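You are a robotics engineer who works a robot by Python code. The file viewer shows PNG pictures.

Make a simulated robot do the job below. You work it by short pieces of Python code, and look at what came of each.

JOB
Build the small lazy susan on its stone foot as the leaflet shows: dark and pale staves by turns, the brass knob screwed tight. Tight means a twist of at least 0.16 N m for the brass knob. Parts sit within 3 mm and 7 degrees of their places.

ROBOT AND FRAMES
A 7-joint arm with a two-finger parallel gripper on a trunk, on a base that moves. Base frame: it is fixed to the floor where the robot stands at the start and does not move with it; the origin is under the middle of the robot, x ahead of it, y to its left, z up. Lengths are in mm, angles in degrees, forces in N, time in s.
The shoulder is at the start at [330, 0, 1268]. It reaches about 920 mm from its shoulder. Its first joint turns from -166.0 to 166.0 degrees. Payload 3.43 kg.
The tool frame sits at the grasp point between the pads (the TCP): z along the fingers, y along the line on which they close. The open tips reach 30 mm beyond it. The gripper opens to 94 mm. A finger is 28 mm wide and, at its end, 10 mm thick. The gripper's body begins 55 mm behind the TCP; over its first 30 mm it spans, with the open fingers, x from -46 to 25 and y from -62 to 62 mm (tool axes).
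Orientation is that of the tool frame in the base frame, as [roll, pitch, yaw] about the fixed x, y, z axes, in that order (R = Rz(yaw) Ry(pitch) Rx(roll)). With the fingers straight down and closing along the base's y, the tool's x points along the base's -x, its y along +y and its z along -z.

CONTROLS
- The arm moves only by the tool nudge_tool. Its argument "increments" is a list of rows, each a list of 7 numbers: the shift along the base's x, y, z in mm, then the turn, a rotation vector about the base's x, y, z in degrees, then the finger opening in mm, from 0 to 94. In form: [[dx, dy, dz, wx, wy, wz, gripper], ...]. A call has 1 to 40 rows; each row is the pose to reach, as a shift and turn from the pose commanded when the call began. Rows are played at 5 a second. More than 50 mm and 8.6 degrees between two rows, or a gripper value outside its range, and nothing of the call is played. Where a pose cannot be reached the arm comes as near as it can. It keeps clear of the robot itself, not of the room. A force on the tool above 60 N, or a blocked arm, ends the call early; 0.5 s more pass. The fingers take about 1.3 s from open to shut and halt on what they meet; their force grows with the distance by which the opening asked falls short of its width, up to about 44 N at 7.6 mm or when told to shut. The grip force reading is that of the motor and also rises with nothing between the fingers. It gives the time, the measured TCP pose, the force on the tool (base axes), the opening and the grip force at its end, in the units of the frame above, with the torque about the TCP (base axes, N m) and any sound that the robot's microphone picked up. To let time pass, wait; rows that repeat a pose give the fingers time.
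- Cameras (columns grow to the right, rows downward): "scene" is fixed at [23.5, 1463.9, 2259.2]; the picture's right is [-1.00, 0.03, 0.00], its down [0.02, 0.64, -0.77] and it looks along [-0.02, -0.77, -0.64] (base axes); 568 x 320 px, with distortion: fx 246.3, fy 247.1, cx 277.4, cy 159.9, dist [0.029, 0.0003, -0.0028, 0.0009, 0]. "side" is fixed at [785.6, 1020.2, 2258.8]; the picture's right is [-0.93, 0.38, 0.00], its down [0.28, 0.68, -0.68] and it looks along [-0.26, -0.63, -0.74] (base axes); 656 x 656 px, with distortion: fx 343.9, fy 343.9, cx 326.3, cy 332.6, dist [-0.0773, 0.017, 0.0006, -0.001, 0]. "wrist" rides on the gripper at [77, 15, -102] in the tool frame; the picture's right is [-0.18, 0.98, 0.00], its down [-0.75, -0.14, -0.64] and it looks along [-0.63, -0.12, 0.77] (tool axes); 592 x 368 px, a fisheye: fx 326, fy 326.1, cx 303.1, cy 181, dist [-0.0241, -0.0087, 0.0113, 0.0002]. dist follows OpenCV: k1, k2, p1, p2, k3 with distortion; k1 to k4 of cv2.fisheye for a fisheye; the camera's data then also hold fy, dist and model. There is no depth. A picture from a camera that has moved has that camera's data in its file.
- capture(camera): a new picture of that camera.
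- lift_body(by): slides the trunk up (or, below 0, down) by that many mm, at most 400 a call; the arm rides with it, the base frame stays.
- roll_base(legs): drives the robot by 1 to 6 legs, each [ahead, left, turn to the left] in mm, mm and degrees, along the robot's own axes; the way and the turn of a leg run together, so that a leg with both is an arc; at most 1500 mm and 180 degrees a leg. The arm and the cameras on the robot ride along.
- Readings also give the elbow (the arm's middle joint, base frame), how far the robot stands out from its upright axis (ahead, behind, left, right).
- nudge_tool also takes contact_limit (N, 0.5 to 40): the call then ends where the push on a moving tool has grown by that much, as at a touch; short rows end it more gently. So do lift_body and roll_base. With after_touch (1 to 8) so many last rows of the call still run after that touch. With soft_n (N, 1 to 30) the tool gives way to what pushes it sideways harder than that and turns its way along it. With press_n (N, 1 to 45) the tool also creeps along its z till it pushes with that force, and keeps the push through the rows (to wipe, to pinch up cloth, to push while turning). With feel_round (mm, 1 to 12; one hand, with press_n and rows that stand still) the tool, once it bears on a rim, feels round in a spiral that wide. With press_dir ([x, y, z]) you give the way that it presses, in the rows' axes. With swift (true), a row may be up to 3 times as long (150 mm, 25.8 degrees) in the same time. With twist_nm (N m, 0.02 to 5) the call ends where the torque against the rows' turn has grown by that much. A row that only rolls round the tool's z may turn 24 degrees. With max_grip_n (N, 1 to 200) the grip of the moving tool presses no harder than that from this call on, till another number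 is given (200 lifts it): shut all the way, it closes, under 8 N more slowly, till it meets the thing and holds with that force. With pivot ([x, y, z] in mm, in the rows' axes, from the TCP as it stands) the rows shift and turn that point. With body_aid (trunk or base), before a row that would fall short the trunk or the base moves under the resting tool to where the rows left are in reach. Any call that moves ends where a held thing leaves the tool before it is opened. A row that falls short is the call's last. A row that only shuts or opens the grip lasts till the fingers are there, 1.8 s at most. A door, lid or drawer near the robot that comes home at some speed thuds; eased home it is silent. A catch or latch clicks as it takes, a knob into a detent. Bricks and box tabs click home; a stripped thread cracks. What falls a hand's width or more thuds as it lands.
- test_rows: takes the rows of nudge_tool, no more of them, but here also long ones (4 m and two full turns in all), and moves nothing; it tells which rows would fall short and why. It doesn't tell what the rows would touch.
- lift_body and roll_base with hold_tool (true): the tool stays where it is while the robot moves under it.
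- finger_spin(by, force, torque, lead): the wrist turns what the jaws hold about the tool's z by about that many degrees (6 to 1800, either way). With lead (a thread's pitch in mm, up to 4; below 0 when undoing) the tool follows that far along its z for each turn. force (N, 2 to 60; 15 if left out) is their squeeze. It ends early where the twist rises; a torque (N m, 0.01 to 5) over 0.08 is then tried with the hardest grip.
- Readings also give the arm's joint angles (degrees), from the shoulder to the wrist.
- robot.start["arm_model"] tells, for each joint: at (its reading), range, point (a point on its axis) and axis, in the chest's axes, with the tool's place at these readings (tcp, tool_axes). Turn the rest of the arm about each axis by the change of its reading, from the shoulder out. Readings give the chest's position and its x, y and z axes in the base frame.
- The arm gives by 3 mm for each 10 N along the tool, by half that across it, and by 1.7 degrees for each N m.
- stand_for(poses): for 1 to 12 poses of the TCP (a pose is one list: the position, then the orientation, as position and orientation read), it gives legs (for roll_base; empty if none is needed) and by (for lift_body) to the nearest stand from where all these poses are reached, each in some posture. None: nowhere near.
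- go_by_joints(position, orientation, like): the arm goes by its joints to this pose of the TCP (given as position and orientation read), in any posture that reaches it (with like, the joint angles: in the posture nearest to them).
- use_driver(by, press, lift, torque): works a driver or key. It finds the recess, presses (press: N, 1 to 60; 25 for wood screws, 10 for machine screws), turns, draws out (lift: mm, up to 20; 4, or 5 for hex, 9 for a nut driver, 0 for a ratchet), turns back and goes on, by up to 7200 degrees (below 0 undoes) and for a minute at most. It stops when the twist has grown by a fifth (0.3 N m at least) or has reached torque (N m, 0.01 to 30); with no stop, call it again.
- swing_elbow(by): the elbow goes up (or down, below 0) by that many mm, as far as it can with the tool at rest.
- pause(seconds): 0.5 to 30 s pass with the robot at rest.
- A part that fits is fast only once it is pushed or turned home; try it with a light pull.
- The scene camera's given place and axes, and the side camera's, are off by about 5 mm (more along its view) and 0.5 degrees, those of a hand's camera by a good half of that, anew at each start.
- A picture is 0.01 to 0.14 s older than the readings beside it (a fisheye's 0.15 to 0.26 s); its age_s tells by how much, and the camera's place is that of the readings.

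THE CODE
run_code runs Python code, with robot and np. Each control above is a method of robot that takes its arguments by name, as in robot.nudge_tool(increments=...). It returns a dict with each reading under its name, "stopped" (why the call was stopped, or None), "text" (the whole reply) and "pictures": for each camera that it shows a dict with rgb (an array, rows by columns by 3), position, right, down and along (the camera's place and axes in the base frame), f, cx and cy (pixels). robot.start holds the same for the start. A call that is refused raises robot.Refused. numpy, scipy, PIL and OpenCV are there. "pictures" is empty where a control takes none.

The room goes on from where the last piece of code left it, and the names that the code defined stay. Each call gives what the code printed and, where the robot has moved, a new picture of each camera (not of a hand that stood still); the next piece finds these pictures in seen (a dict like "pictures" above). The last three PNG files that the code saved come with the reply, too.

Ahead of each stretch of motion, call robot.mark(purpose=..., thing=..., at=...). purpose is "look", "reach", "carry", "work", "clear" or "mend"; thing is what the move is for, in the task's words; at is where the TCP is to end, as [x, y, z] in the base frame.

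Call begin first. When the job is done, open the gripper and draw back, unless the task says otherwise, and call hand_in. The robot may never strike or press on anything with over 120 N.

Request:
begin()

```text
The code runs in /workdir/runs/start0.
t: 0.0
position: [467.3, -460.5, 1046.4]
orientation: [179.9, 0.0, 180.0]
wrist_force: [0.0, 0.0, -0.2]
wrist_torque: [-0.02, -0.03, 0.01]
grip_width: 93.9
grasp_force: 0.1
joint angles: [-58.4, -66.5, 105.0, 118.8, 75.1, -113.6, -9.0]
elbow: [176.8, -310.0, 1129.2]
trunk travel left (down, up): [-463.0, 147.0]
robot x, y, heading: [0.8, -3.2, -0.0]
stands out: [553.0, 450.0, 290.0, 522.0]
chest position: [330.9, 1.0, 1268.4]
chest axes: [[1.0, 0.0, -0.0001], [0.0, 1.0, 0.0001], [0.0001, -0.0001, 1.0]]
at 0 s; pictures: scene, wrist, side
```

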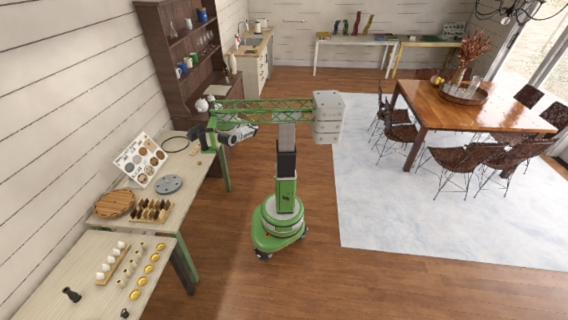

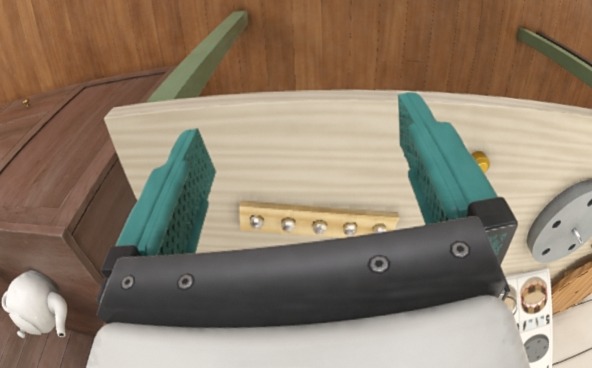

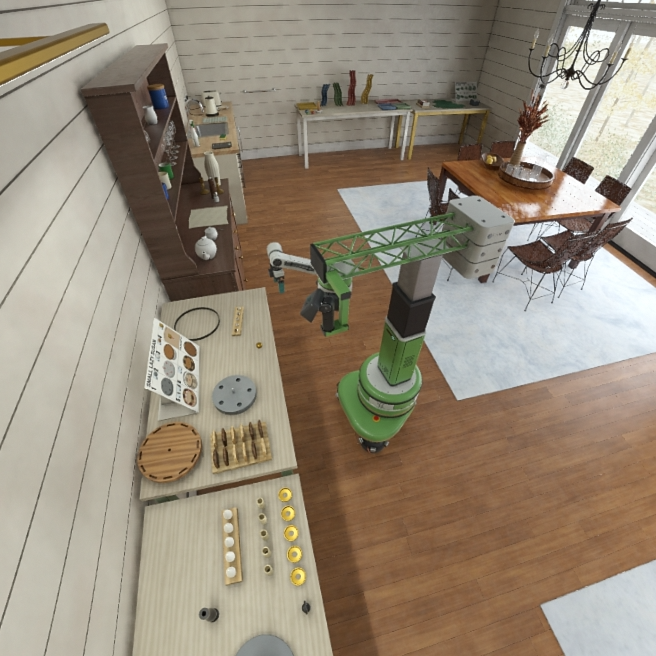

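```python
import cv2, json
from PIL import Image
print(robot.start.keys())
for k,v in robot.start.items():
    if k not in('pictures',): print(k, v)
for c,p in robot.start['pictures'].items():
    print(c,{k:(v if k!='rgb' else v.shape) for k,v in p.items()})
def crop(p,x0,y0,x1,y1,s,name):
    im=p['rgb'][y0:y1,x0:x1]
    im=cv2.resize(im,None,fx=s,fy=s,interpolation=cv2.INTER_CUBIC)
    Image.fromarray(im).save(name)
P=robot.start['pictures']
crop(P['side'],120,280,320,510,5,'a.png')
crop(P['scene'],70,110,240,250,6,'b.png')
crop(P['side'],135,310,215,420,10,'c.png')
```

```text
dict_keys(['stopped', 'text', 't', 'position', 'orientation', 'wrist_force', 'wrist_torque', 'grip_width', 'grasp_force', 'joint angles', 'elbow', 'trunk travel left (down, up)', 'robot x, y, heading', 'stands out', 'chest position', 'chest axes', 'pictures', 'arm_model'])
stopped None
text t: 0.0
position: [467.3, -460.5, 1046.4]
orientation: [179.9, 0.0, 180.0]
wrist_force: [0.0, 0.0, -0.2]
wrist_torque: [-0.02, -0.03, 0.01]
grip_width: 93.9
grasp_force: 0.1
joint angles: [-58.4, -66.5, 105.0, 118.8, 75.1, -113.6, -9.0]
elbow: [176.8, -310.0, 1129.2]
trunk travel left (down, up): [-463.0, 147.0]
robot x, y, heading: [0.8, -3.2, -0.0]
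stands out: [553.0, 450.0, 290.0, 522.0]
chest position: [330.9, 1.0, 1268.4]
chest axes: [[1.0, 0.0, -0.0001], [0.0, 1.0, 0.0001], [0.0001, -0.0001, 1.0]]
t 0.0
position [467.3, -460.5, 1046.4]
orientation [179.9, 0.0, 180.0]
wrist_force [0.0, 0.0, -0.2]
wrist_torque [-0.02, -0.03, 0.01]
grip_width 93.9
grasp_force 0.1
joint angles [-58.4, -66.5, 105.0, 118.8, 75.1, -113.6, -9.0]
elbow [176.8, -310.0, 1129.2]
trunk travel left (down, up) [-463.0, 147.0]
robot x, y, heading [0.8, -3.2, -0.0]
stands out [553.0, 450.0, 290.0, 522.0]
chest position [330.9, 1.0, 1268.4]
chest axes [[1.0, 0.0, -0.0001], [0.0, 1.0, 0.0001], [0.0001, -0.0001, 1.0]]
arm_model {'at': [-58.44, -66.46, 104.98, 118.78, 75.14, -113.62, -8.98], 'range': [[-164.0, 164.0], [-66.0, 124.0], [-147.0, 147.0], [2.0, 147.0], [-164.0, 164.0], [-115.0, 115.0], [-172.0, 172.0]], 'point': [[-0.1, 0.1, 100.2], [-0.1, 0.1, 0.2], [-53.5, -86.8, -44.2], [-149.3, -312.0, -139.0], [-55.9, -363.6, -105.7], [136.5, -459.6, -16.3], [136.5, -459.5, -86.3]], 'axis': [[0.0001, -0.0001, -1.0], [0.8521, -0.5234, 0.0001], [-0.4798, -0.7812, -0.3993], [-0.4223, -0.1933, 0.8856], [0.9051, -0.144, 0.4001], [-0.1568, -0.9876, -0.0007], [-0.0004, 0.0008, -1.0]], 'slides': [False, False, False, False, False, False, False], 'tcp': [136.4, -459.4, -221.3], 'tool_axes': [[-1.0, 0.0007, 0.0004], [0.0007, 1.0, 0.0008], [-0.0004, 0.0008, -1.0]]}
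scene {'position': array([  23.5, 1463.9, 2259.2]), 'right': array([-0.9995,  0.0306,  0.    ]), 'down': array([ 0.0196,  0.6384, -0.7695]), 'along': array([-0.0236, -0.7691, -0.6387]), 'f': 246.3, 'cx': 277.4, 'cy': 159.9, 'fy': 247.1, 'dist': array([ 0.029 ,  0.0003, -0.0028,  0.0009,  0.    ]), 'model': 'radial', 'age_s': 0.036, 'rgb': (320, 568, 3)}
wrist {'position': array([ 389.1, -445.7, 1147.4]), 'right': array([0.1845, 0.9829, 0.0012]), 'down': array([ 0.7539, -0.1424,  0.6414]), 'along': array([ 0.6305, -0.1175, -0.7672]), 'f': 326.0, 'cx': 303.1, 'cy': 181.0, 'fy': 326.1, 'dist': array([-0.0241, -0.0087,  0.0113,  0.0002]), 'model': 'fisheye', 'age_s': 0.208, 'rgb': (368, 592, 3)}
side {'position': array([ 785.6, 1020.2, 2258.8]), 'right': array([-0.9259,  0.3779,  0.    ]), 'down': array([ 0.2784,  0.6822, -0.6761]), 'along': array([-0.2555, -0.626 , -0.7368]), 'f': 343.9, 'cx': 326.3, 'cy': 332.6, 'fy': 343.9, 'dist': array([-0.0773,  0.017 ,  0.0006, -0.001 ,  0.    ]), 'model': 'radial', 'age_s': 0.024, 'rgb': (656, 656, 3)}
at 0 s; pictures: a.png, b.png, c.png
```

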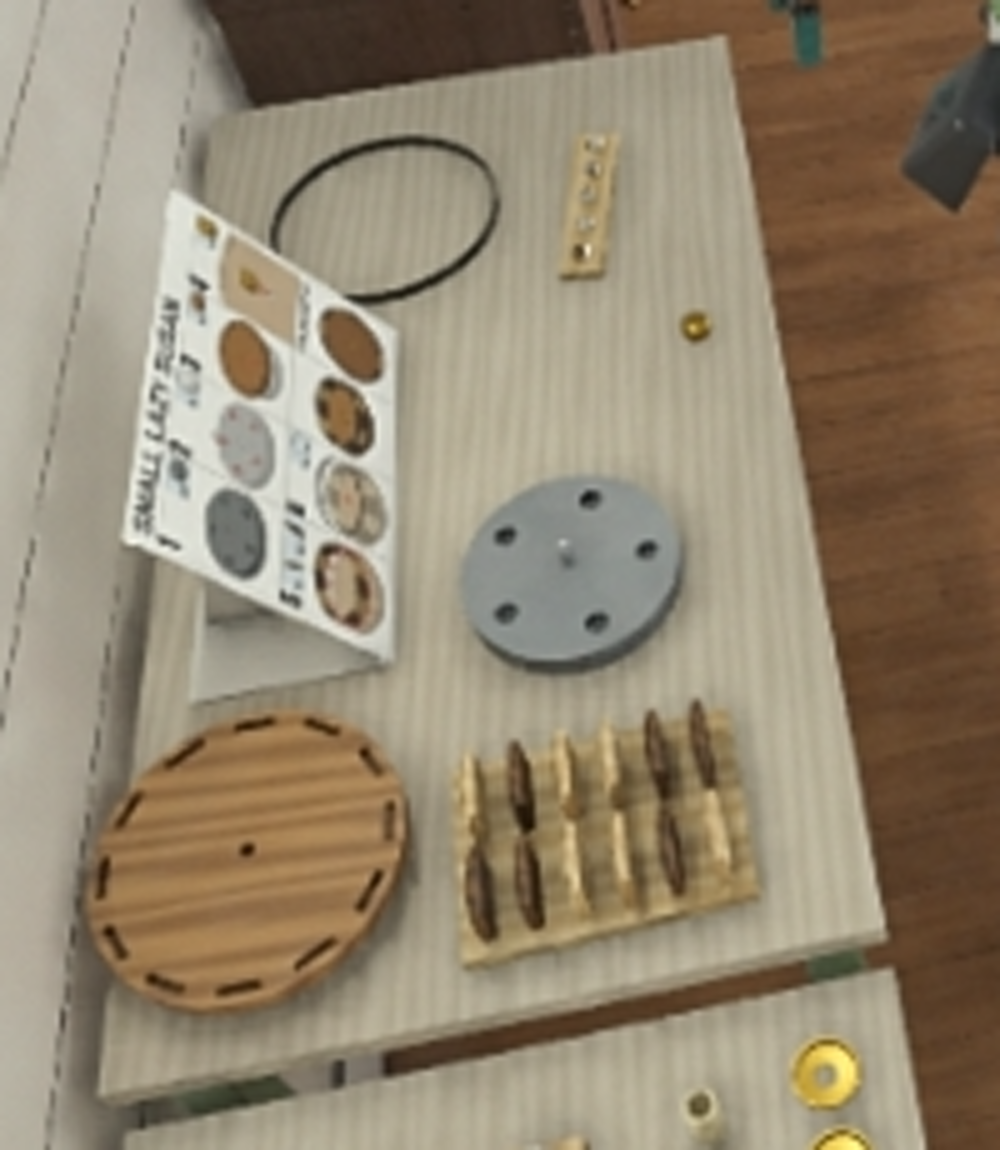

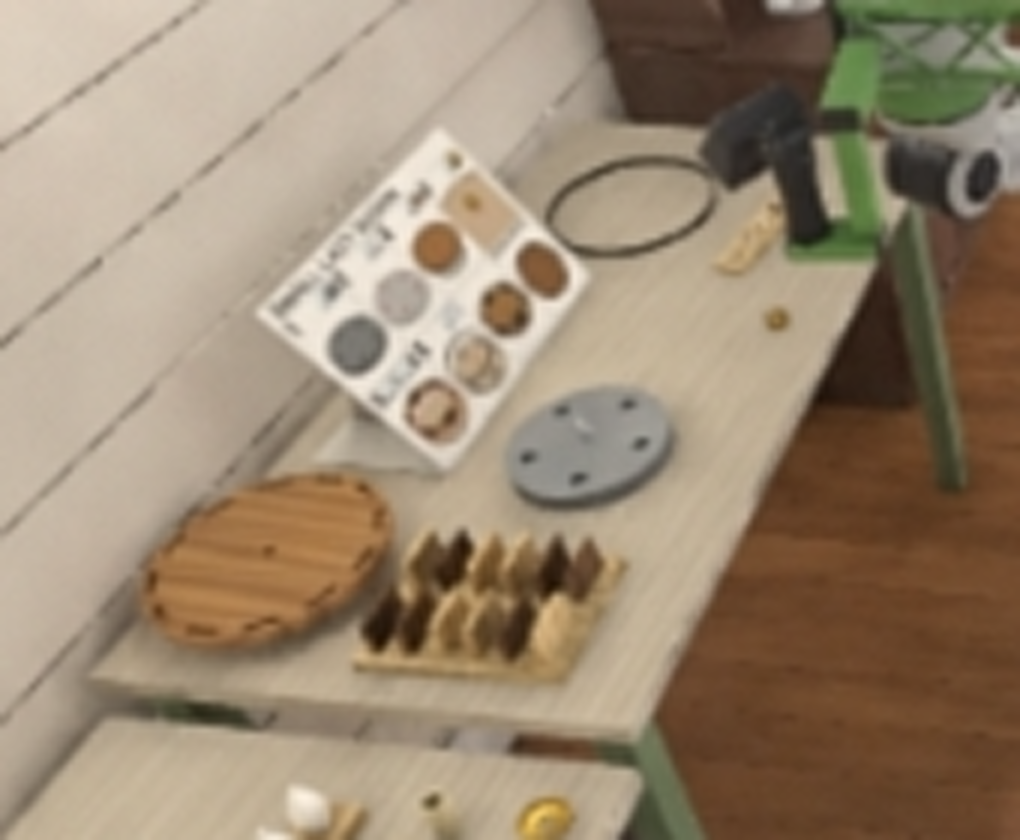

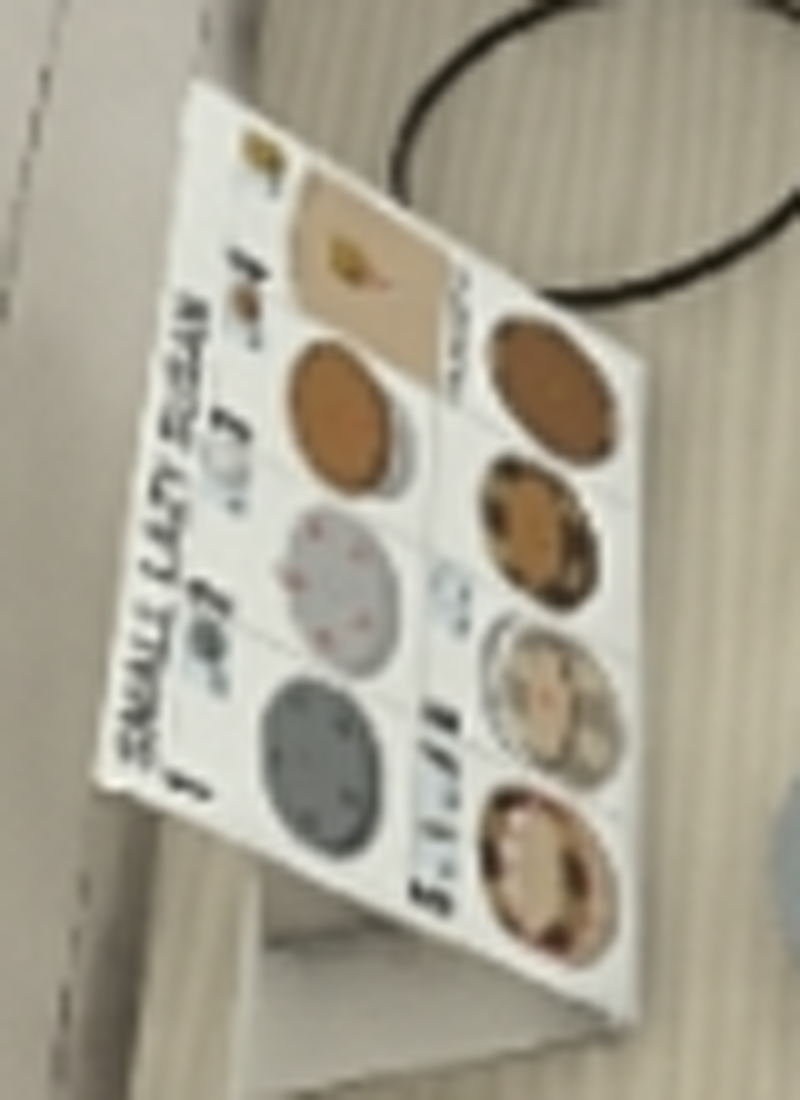

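```python
from scipy.spatial.transform import Rotation as Rot
from scipy.optimize import least_squares
def Kof(p): return np.array([[p['f'],0,p['cx']],[0,p['fy'],p['cy']],[0,0,1.]])
def Rof(p): return np.array([p['right'],p['down'],p['along']],float)
def ray(p,uv):
    uv=np.array(uv,float).reshape(-1,1,2)
    if p['model']=='fisheye':
        x=(uv[:,0,0]-p['cx'])/p['f']; y=(uv[:,0,1]-p['cy'])/p['fy']
        td=np.hypot(x,y); th=td.copy(); k=p['dist']
        for _ in range(20):
            th=td/(1+k[0]*th**2+k[1]*th**4+k[2]*th**6+k[3]*th**8)
        s=np.sin(th)/np.maximum(td,1e-9)
        d=np.c_[x*s,y*s,np.cos(th)]
    else:
        n=cv2.undistortPoints(uv,Kof(p),np.array(p['dist'])).reshape(-1,2)
        d=np.c_[n,np.ones(len(n))]
    d=d@Rof(p); d/=np.linalg.norm(d,axis=1)[:,None]
    return d if len(d)>1 else d[0]
def proj(p,X):
    X=np.array(X,float).reshape(-1,3)
    c=(X-p['position'])@Rof(p).T
    if p['model']=='fisheye':
        r=np.hypot(c[:,0],c[:,1]); th=np.arctan2(r,c[:,2]); k=p['dist']
        td=th*(1+k[0]*th**2+k[1]*th**4+k[2]*th**6+k[3]*th**8)
        s=td/np.maximum(r,1e-9)
        uv=np.c_[p['f']*c[:,0]*s+p['cx'],p['fy']*c[:,1]*s+p['cy']]
    else:
        uv=cv2.projectPoints(c,np.zeros(3),np.zeros(3),Kof(p),np.array(p['dist']))[0].reshape(-1,2)
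    return uv if len(uv)>1 else uv[0]
def tri(obs):
    A=np.zeros((3,3));b=np.zeros(3)
    for p,uv in obs:
        d=ray(p,uv);M=np.eye(3)-np.outer(d,d);A+=M;b+=M@p['position']
    X=np.linalg.solve(A,b)
    return X,[np.round(proj(p,X)-uv,1) for p,uv in obs]
def onz(p,uv,z):
    d=ray(p,uv)
    if d.ndim==1: return p['position']+d*(z-p['position'][2])/d[2]
    return p['position']+d*((z-p['position'][2])/d[:,2])[:,None]
np.set_printoptions(precision=1,suppress=True,linewidth=150)
S=lambda x,y:(120+(x+.5)/5-.5,280+(y+.5)/5-.5)
C=lambda x,y:(70+(x+.5)/6-.5,110+(y+.5)/6-.5)
sd,sc,wr=P['side'],P['scene'],P['wrist']
pts={'knob':(S(695,326),C(777,319)),'plc':(S(247,849),C(268,550)),
'h1':(S(590,498),C(628,404)),'h2':(S(647,549),C(640,443)),'h3':(S(597,622),C(577,478)),'h4':(S(506,611),C(528,457)),'h5':(S(505,536),C(562,411)),
'tabFL':(S(886,935),C(640,738)),'tabBL':(S(100,1095),C(92,680)),
'lfTL':(S(124,541),C(257,314)),'lfTR':(S(174,189),C(441,128)),'lfBR':(S(396,333),C(592,269)),'lfBL':(S(392,662),C(446,470)),
'rackFL':(S(759,895),C(560,680)),'rackBL':(S(463,965),C(355,665)),'stud':(S(563,543),C(577,415))}
for k,(a,b) in pts.items(): print(k,*tri([(sd,a),(sc,b)]))
print(tri([(sd,S(695,326)),(sc,C(777,319)),(wr,(480,161))]))
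crop(wr,200,130,592,368,3,'a.png')
```

```text
knob [ 669.9 -241.1  833.1] [array([-0.1,  0.9]), array([ 0.2, -0.5])]
plc [1183.5  209.2  856.4] [array([-0.3,  1.3]), array([ 0.6, -0.6])]
h1 [826.2 -44.5 851.6] [array([-0.2,  1.1]), array([ 0.4, -0.6])]
h2 [787.3  35.6 853.9] [array([-0.1,  0.9]), array([ 0.3, -0.5])]
h3 [850.5  96.8 853.2] [array([-0.2,  1. ]), array([ 0.3, -0.5])]
h4 [929.   51.1 848.9] [array([-0.2,  1.1]), array([ 0.4, -0.6])]
h5 [913.6 -35.3 848.2] [array([-0.2,  0.9]), array([ 0.3, -0.5])]
tabFL [689.9 448.5 784.3] [array([-0. ,  0.3]), array([ 0.1, -0.2])]
tabBL [1338.7  350.1  797.2] [array([-0.5,  1.5]), array([ 0.8, -0.7])]
lfTL [1191.    26.1 1079.2] [array([-0.3,  1.1]), array([ 0.4, -0.6])]
lfTR [1123.8 -380.6 1085.9] [array([-0.1,  1.3]), array([ 0.3, -0.7])]
lfBR [ 975.8 -356.   838.1] [array([-0. ,  0.1]), array([ 0., -0.])]
lfBL [1042.9   50.2  826.2] [array([-0.2,  1. ]), array([ 0.4, -0.5])]
rackFL [783.1 394.8 828.2] [array([-0.2,  0.9]), array([ 0.4, -0.5])]
rackBL [1032.4  357.5  817.9] [array([-0.2,  1. ]), array([ 0.4, -0.5])]
stud [858.7  30.6 900.7] [array([-0.1,  0.6]), array([ 0.2, -0.3])]
(array([ 669.6, -248.9,  824.1]), [array([-0.2,  0.9]), array([ 0.7, -0.3]), array([-0. ,  2.7])])
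at 0 s; pictures: a.png
```

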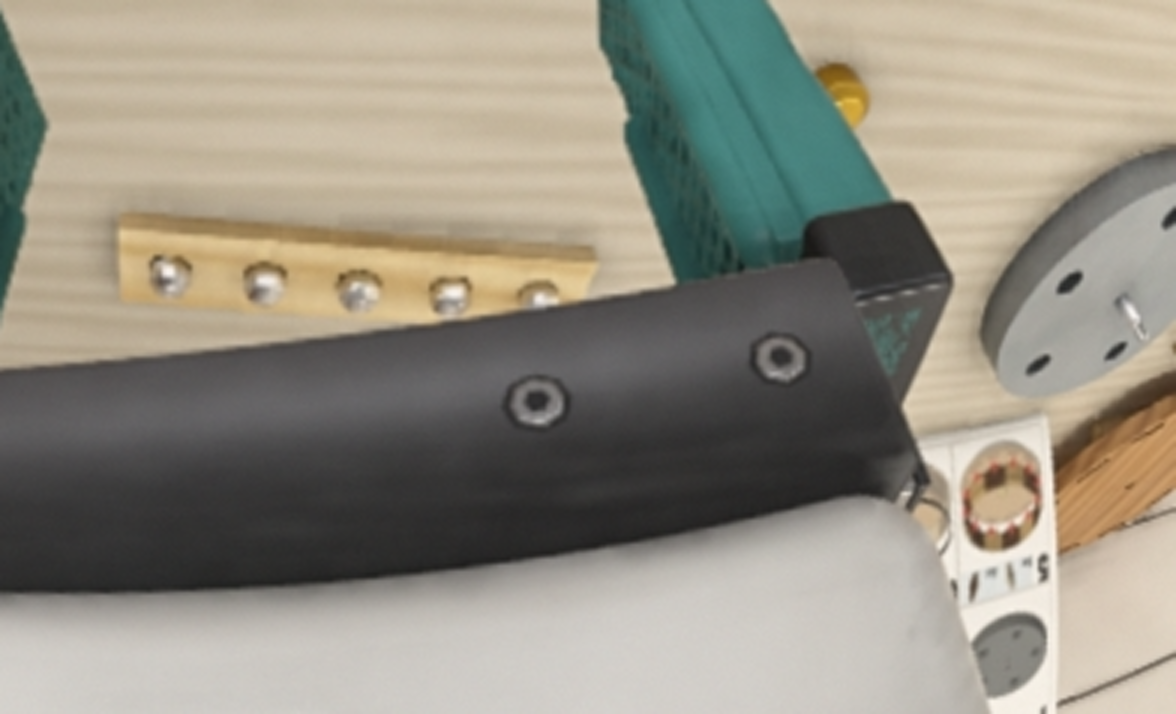

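```python
def Rm(o): return Rot.from_euler('xyz',o,degrees=True).as_matrix()
def eul(R): return Rot.from_matrix(R).as_euler('xyz',degrees=True)
def rv(v): return Rot.from_rotvec(np.array(v,float),degrees=True).as_matrix()
last=robot.start
LOG=[]
def upd(r):
    global last
    last=r; return r
def cur(): return np.array(last['position'],float),Rm(last['orientation'])
def show(r):
    print({k:r[k] for k in ('t','position','orientation','wrist_force','wrist_torque','grip_width','grasp_force','joint angles','elbow','stopped') if k in r})
    for l in r['text'].split('\n'):
        if not any(l.startswith(s) for s in ('t:','position','orientation','wrist_','grip_w','grasp_f','joint a','elbow','trunk t','robot x','stands','chest')): print('  >',l)
Rdown=Rm([180,0,180])
def down(yaw=0,pitch=0): return rv([0,0,yaw])@rv([0,-pitch,0])@Rdown
CAMP=np.array([77,15,-102.])
p0,R0=cur()
CAMR=(R0.T@Rof(wr).T).T   # rows: right, down, along in tool axes
print(np.round(CAMR,3).tolist(), R0.T@(wr['position']-p0))
def camat(pos,R):
    p=dict(wr); p['position']=np.array(pos)+R@CAMP
    M=(R@CAMR.T).T; p['right'],p['down'],p['along']=M; return p
W=lambda x,y:(200+(x+.5)/3-.5,130+(y+.5)/3-.5)
for a,b in [(W(170,275),S(597,145)),(W(359,292),S(590,198)),(W(540,300),S(582,250)),(W(1071,282),S(647,549)),(W(1038,365),S(590,498)),(W(1115,350),S(505,536))]:
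    print(tri([(wr,a),(sd,b)]))
print(tri([(wr,(106,110)),(sd,S(725,37))]))
L=np.array([[1191,26,1079],[1124,-381,1086],[976,-356,832],[1043,50,826.]])
for pos,R in [((860,-190,1040),down(0,35)),((830,-170,1060),down(0,40))]:
    c=camat(pos,R); print(c['position'],proj(c,L))
    d=np.array(pos)-p0; w=Rot.from_matrix(R@R0.T).as_rotvec(degrees=True)
    print(robot.test_rows(increments=[[*(d*t),*(w*t),30] for t in (0.25,.5,.75,1)])['text'])
```

```text
[[-0.184, 0.983, 0.001], [-0.754, -0.141, -0.642], [-0.63, -0.119, 0.767]] [  78.2   15.  -101. ]
(array([ 705.5, -571.5,  835.2]), [array([ 0.2, -0.4]), array([-0.1, -0.1])])
(array([ 733. , -485.8,  835.1]), [array([ 0.4, -0.7]), array([-0.1, -0.1])])
(array([ 758. , -401. ,  837.3]), [array([-0.5,  1. ]), array([0.2, 0.2])])
(array([811.8, -19.5, 823.1]), [array([  8.1, -16.3]), array([-6.5, -2.8])])
(array([842.2, -65.5, 864. ]), [array([  6.5, -12.7]), array([-4.7, -2.5])])
(array([895.8,  -3.2, 877.8]), [array([-3.7,  7.9]), array([3.4, 1.6])])
(array([ 502.2, -734.6,  808.3]), [array([-1.5,  2.3]), array([0.4, 0.4])])
[ 738.4 -175.  1079.4] [[487.5 239.3]
 [192.9 282.2]
 [153.8  45.7]
 [490.   26.7]]
every row is in reach
[ 705.5 -155.  1088.6] [[463.2 210.5]
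 [188.5 250.1]
 [147.8  35.6]
 [465.2  10.5]]
every row is in reach
at 0 s; pictures: scene, wrist, side
```

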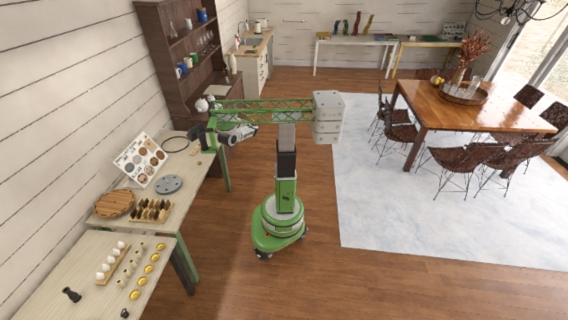

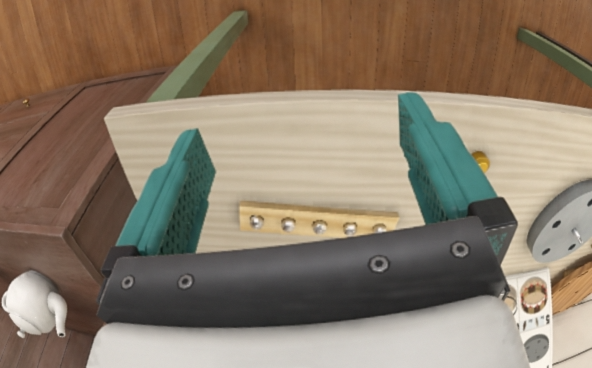

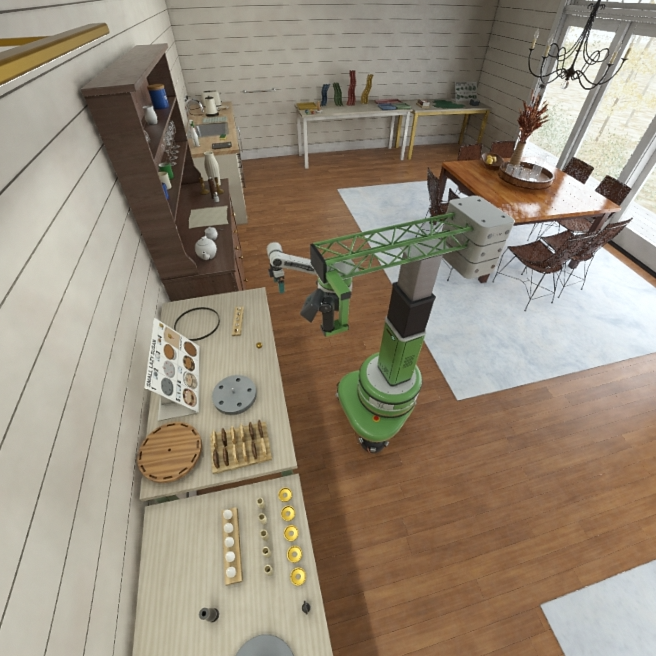

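```python
from scipy.spatial.transform import Slerp
from scipy.ndimage import gaussian_filter1d
G=[94.]
def plan(wps,step=36.,astep=7.,g0=None,smooth=25.,nmin=2,start=None,endslow=1.0):
    """wps: list of (pos,R,grip). blended path with eased ends -> list of (pos,R,grip)"""
    p0,R0=cur() if start is None else start
    pts=[(p0,R0,G[0] if g0 is None else g0)]+[(np.array(p,float),R,g) for p,R,g in wps]
    D=[]
    for (a,Ra,ga),(b,Rb,gb) in zip(pts[:-1],pts[1:]):
        w=Rot.from_matrix(Rb@Ra.T).as_rotvec(degrees=True)
        n=max(int(max(np.linalg.norm(b-a),np.linalg.norm(w)*step/astep,abs(gb-ga)*step/15.)),2)
        for t in np.arange(n)/n: D.append(np.r_[a+(b-a)*t,Rot.from_matrix(rv(w*t)@Ra).as_quat(),ga+(gb-ga)*t])
    D.append(np.r_[pts[-1][0],Rot.from_matrix(pts[-1][1]).as_quat(),pts[-1][2]]); D=np.array(D)
    for i in range(1,len(D)):
        if D[i,3:7]@D[i-1,3:7]<0: D[i,3:7]*=-1
    if len(wps)>1 and smooth>0:
        m=min(int(smooth*3),len(D)-1)
        E=np.r_[2*D[0]-D[m:0:-1],D,2*D[-1]-D[-2:-m-2:-1]]
        D=gaussian_filter1d(E,smooth/2,axis=0,mode='nearest')[m:m+len(D)]
        D[-1]=np.r_[pts[-1][0],D[-1,3:7],pts[-1][2]]
    Lg=len(D)-1
    # trapezoid timing
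    for n in range(nmin,200):
        k=np.arange(n)+.5
        v=np.minimum(1,np.minimum(k/2.0,(n-k)/(2.5*endslow)))
        if v.sum()*step>=Lg: break
    s=np.cumsum(v)/v.sum()*Lg
    out=[]
    for x in s:
        i=min(int(x),Lg-1); f=x-i; d=D[i]*(1-f)+D[i+1]*f
        out.append((d[:3],Rot.from_quat(d[3:7]).as_matrix(),float(np.clip(d[7],0,94))))
    out[-1]=pts[-1]
    return out
def rows_of(path):
    p0,R0=cur()
    return [[*map(float,p-p0),*map(float,Rot.from_matrix(R@R0.T).as_rotvec(degrees=True)),float(g)] for p,R,g in path]
def play(path,quiet=False,**kw):
    rows=rows_of(path); assert len(rows)<=40,len(rows)
    r=upd(robot.nudge_tool(increments=rows,**kw)); G[0]=rows[-1][6]
    if not quiet: show(r)
    return r
def go(wps,step=36.,astep=7.,smooth=25.,quiet=False,endslow=1.0,**kw):
    return play(plan(wps,step,astep,smooth=smooth,endslow=endslow),quiet,**kw)
def test(wps,**k):
    t=robot.test_rows(increments=rows_of(plan(wps,**k))[:40])['text']; print(t); return t
PICS={}
def snap(name,cam='wrist'):
    r=robot.capture(camera=cam); p=r['pictures'][cam]; p=dict(p); p['tcp']=cur(); PICS[name]=p; return p
def big(p,name,s=2.5,box=None):
    h,w=p['rgb'].shape[:2]; b=box or (0,0,w,h); crop(p,*b,s,name)
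PICS['w0']=wr
pos=np.array([865,-175,1035.]); R=down(0,42)
c=camat(pos,R); print(c['position'],proj(c,L))
robot.mark(purpose='look',thing='leaflet',at=pos.tolist())
r=go([(pos,R,94)])
p=snap('leaf1')
Image.fromarray(cv2.resize(p['rgb'][::-1,::-1],None,fx=3,fy=3,interpolation=cv2.INTER_CUBIC)).save('a.png')
```

```text
[ 739.5 -160.  1059.3] [[475.2 217.3]
 [181.4 262.4]
 [130.4  30.1]
 [482.4   2.1]]
{'t': 3.7, 'position': [864.8, -175.8, 1035.6], 'orientation': [179.9, 41.9, 179.7], 'wrist_force': [0.5, -0.6, 0.3], 'wrist_torque': [0.02, -0.03, 0.02], 'grip_width': 93.9, 'grasp_force': 0.0, 'joint angles': [-104.6, -49.8, 99.8, 122.4, 34.6, -81.7, 31.7], 'elbow': [436.0, -269.1, 1037.7], 'stopped': None}
  > joints allow a turn about the tool's z of: [160.0, -210.0]
at 4 s; pictures: scene, wrist, side, a.png
```

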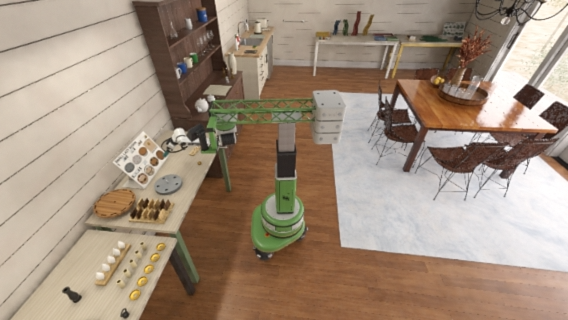

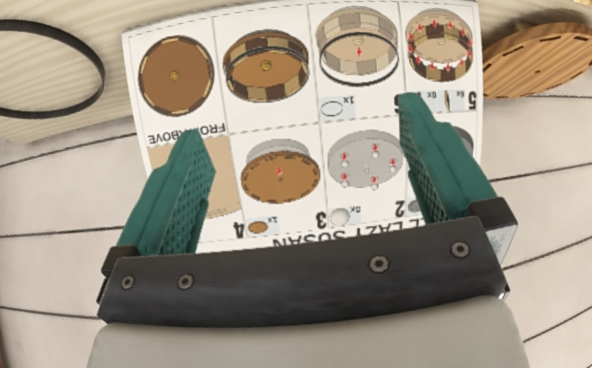

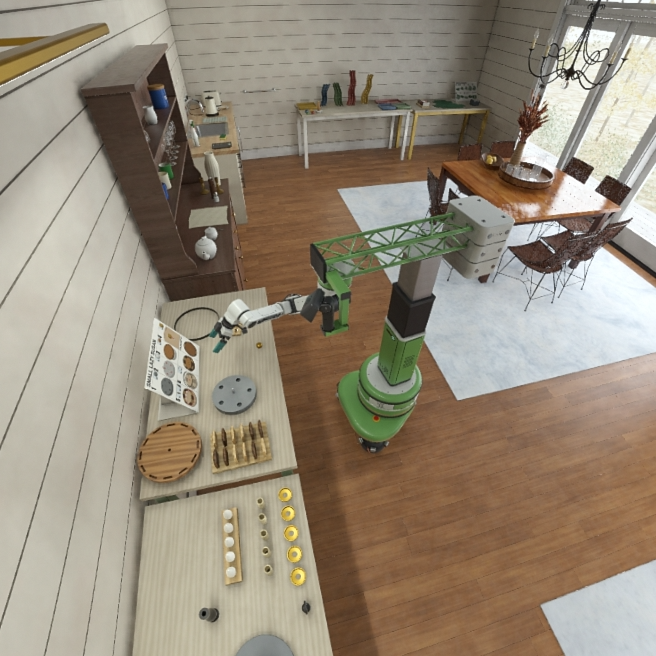

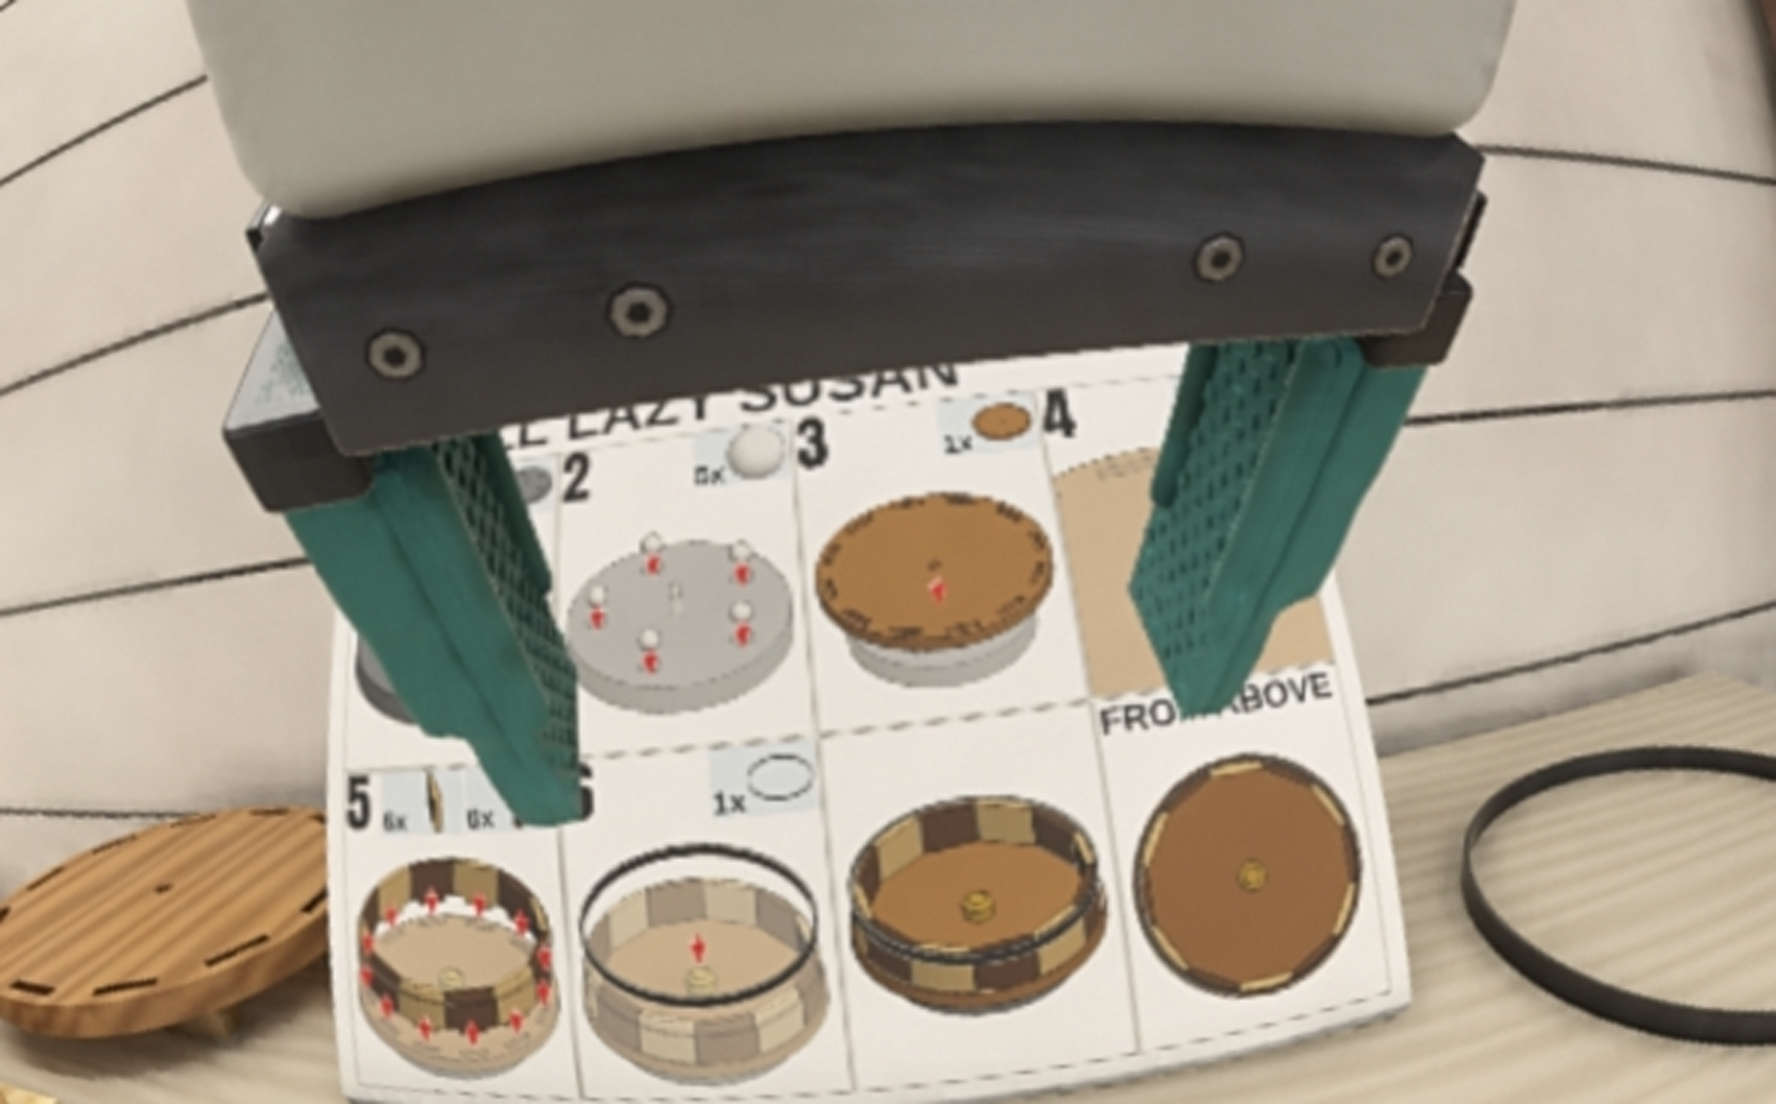

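```python
def avg(name,n=6,cam='wrist'):
    ims=[snap(name,cam) for _ in range(n)]
    p=dict(ims[-1]); p['rgb']=np.mean([q['rgb'].astype(float) for q in ims],0).round().astype(np.uint8); PICS[name]=p
    return p
p=avg('leaf1',4)
def flipcrop(p,box,s,name):
    x0,y0,x1,y1=box
    im=cv2.resize(p['rgb'][y0:y1,x0:x1][::-1,::-1],None,fx=s,fy=s,interpolation=cv2.INTER_LANCZOS4); Image.fromarray(im).save(name)
flipcrop(p,(310,0,490,125),8,'a.png')
flipcrop(p,(130,15,320,135),8,'b.png')
flipcrop(p,(470,0,592,110),9,'c.png')
print(last['t'], robot.capture(camera='side')['t'] if 't' in robot.capture(camera='side') else '')
```

```text
3.7
at 4 s; pictures: a.png, b.png, c.png
```

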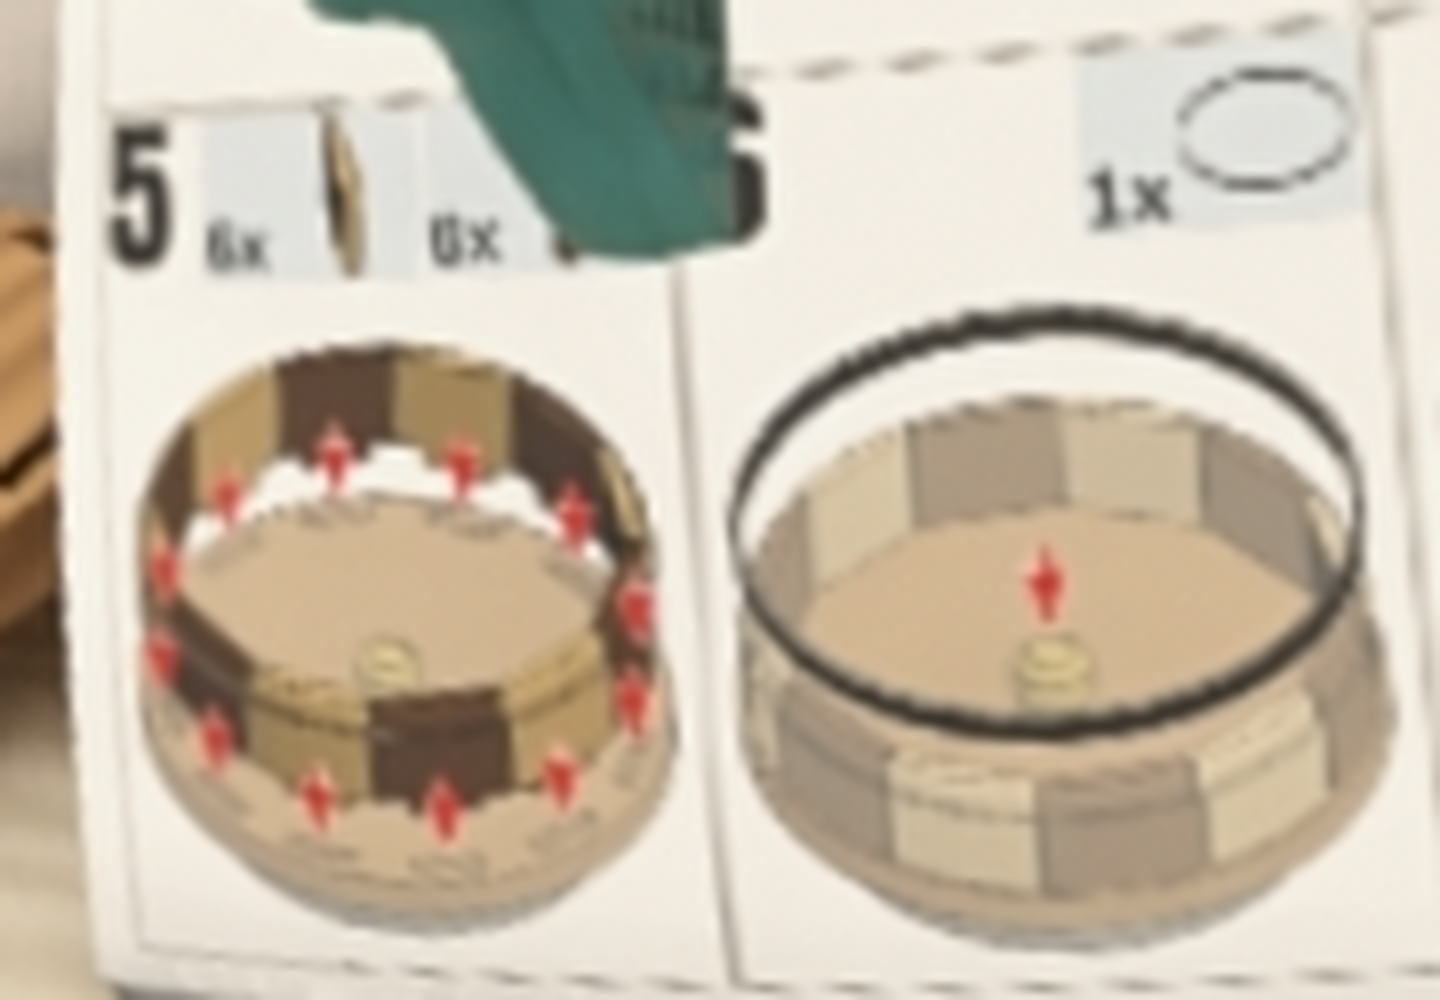

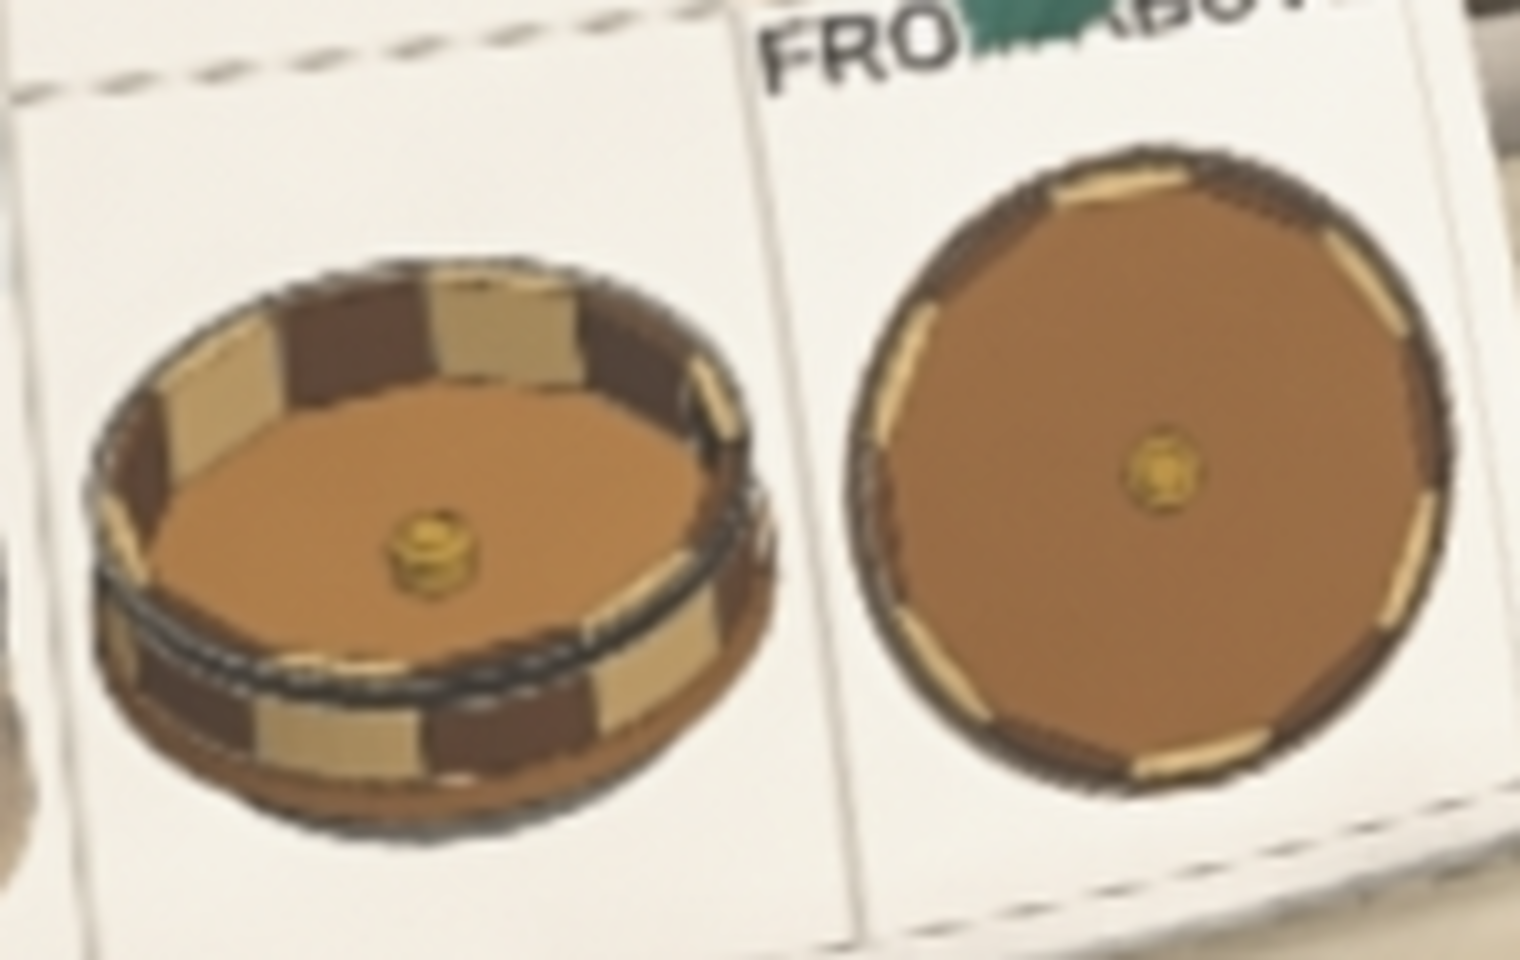

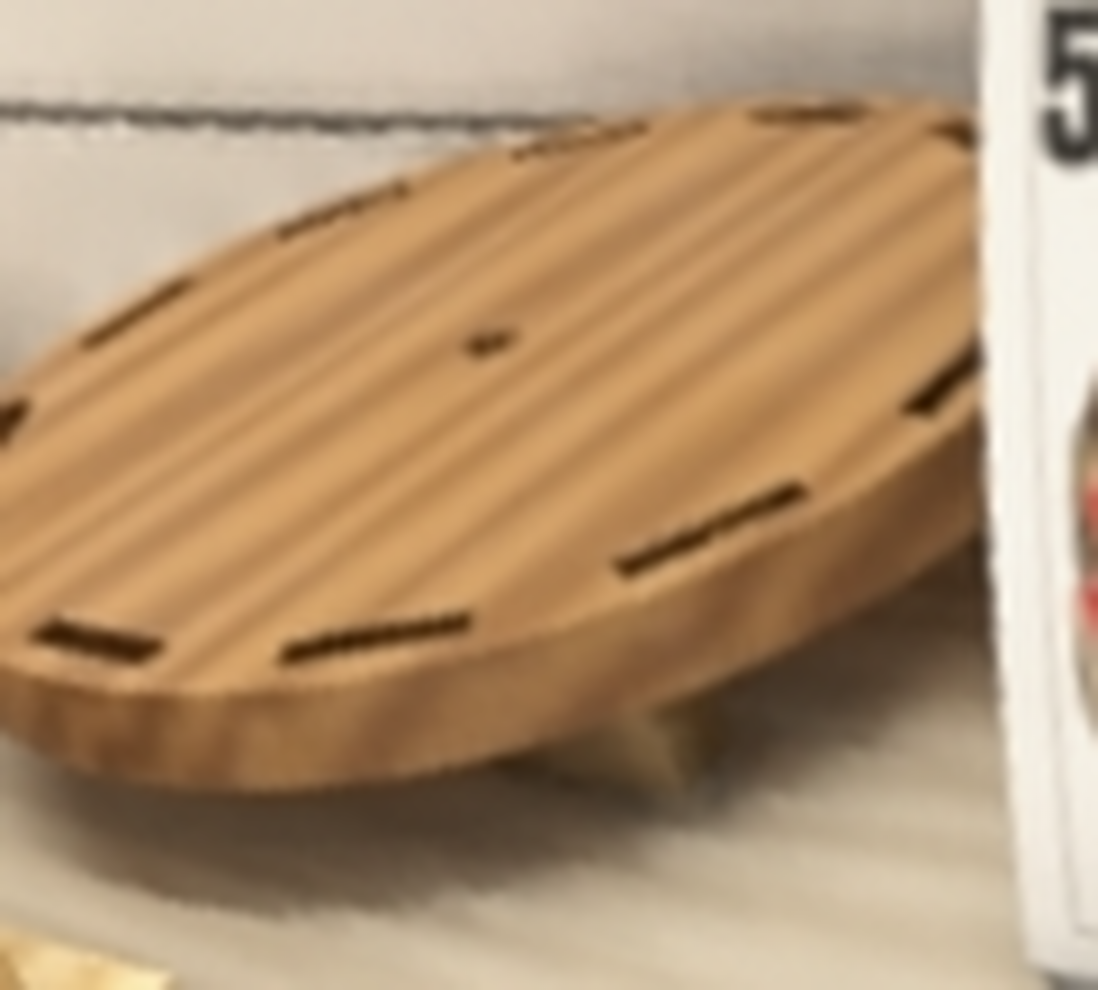

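```python
s1=snap('side1','side'); c1=snap('scene1','scene')
crop(s1,190,180,440,470,4,'a.png')
crop(c1,150,80,350,280,5,'b.png')
def F(box,s): 
    x0,y0,x1,y1=box
    return lambda x,y:(x1-(x+.5)/s-.5,y1-(y+.5)/s-.5)
def Z(box,s):
    x0,y0=box[:2]
    return lambda x,y:(x0+(x+.5)/s-.5,y0+(y+.5)/s-.5)
f=F((470,0,592,110),9)
lf=PICS['leaf1']
print(tri([(lf,f(490,343)),(sd,S(247,849))]), tri([(lf,f(490,343)),(sc,C(268,550))]))
f3=F((0,0,592,368),3)
print('lfBR',tri([(lf,f3(1410,1022)),(sd,S(396,333))]))
print('table corner BR',tri([(lf,f3(1703,677)),(sd,S(212,122))]))
for n,a,b in [('t2FR',S(893,968),C(640,770)),('t2BR',S(127,1135),C(108,718))]: print(n,tri([(sd,a),(sc,b)]))
```

```text
(array([1182.7,  204.9,  864.9]), [array([ 1.4, -1.9]), array([-0.9, -0.5])]) (array([1190.2,  211.2,  858.7]), [array([ 0.9, -3.3]), array([-0.7, -0.6])])
lfBR (array([ 977.7, -372.4,  822.8]), [array([ 0.3, -0.4]), array([-0. , -0.1])])
table corner BR (array([1144.7, -811.3,  825.8]), [array([ 0.6, -0.4]), array([ 0.1, -0.3])])
t2FR (array([692.3, 466.9, 750.8]), [array([-0.1,  0.7]), array([ 0.3, -0.4])])
t2BR (array([1338.8,  365.9,  743. ]), [array([-0.4,  1.2]), array([ 0.6, -0.5])])
at 4 s; pictures: a.png, b.png
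```

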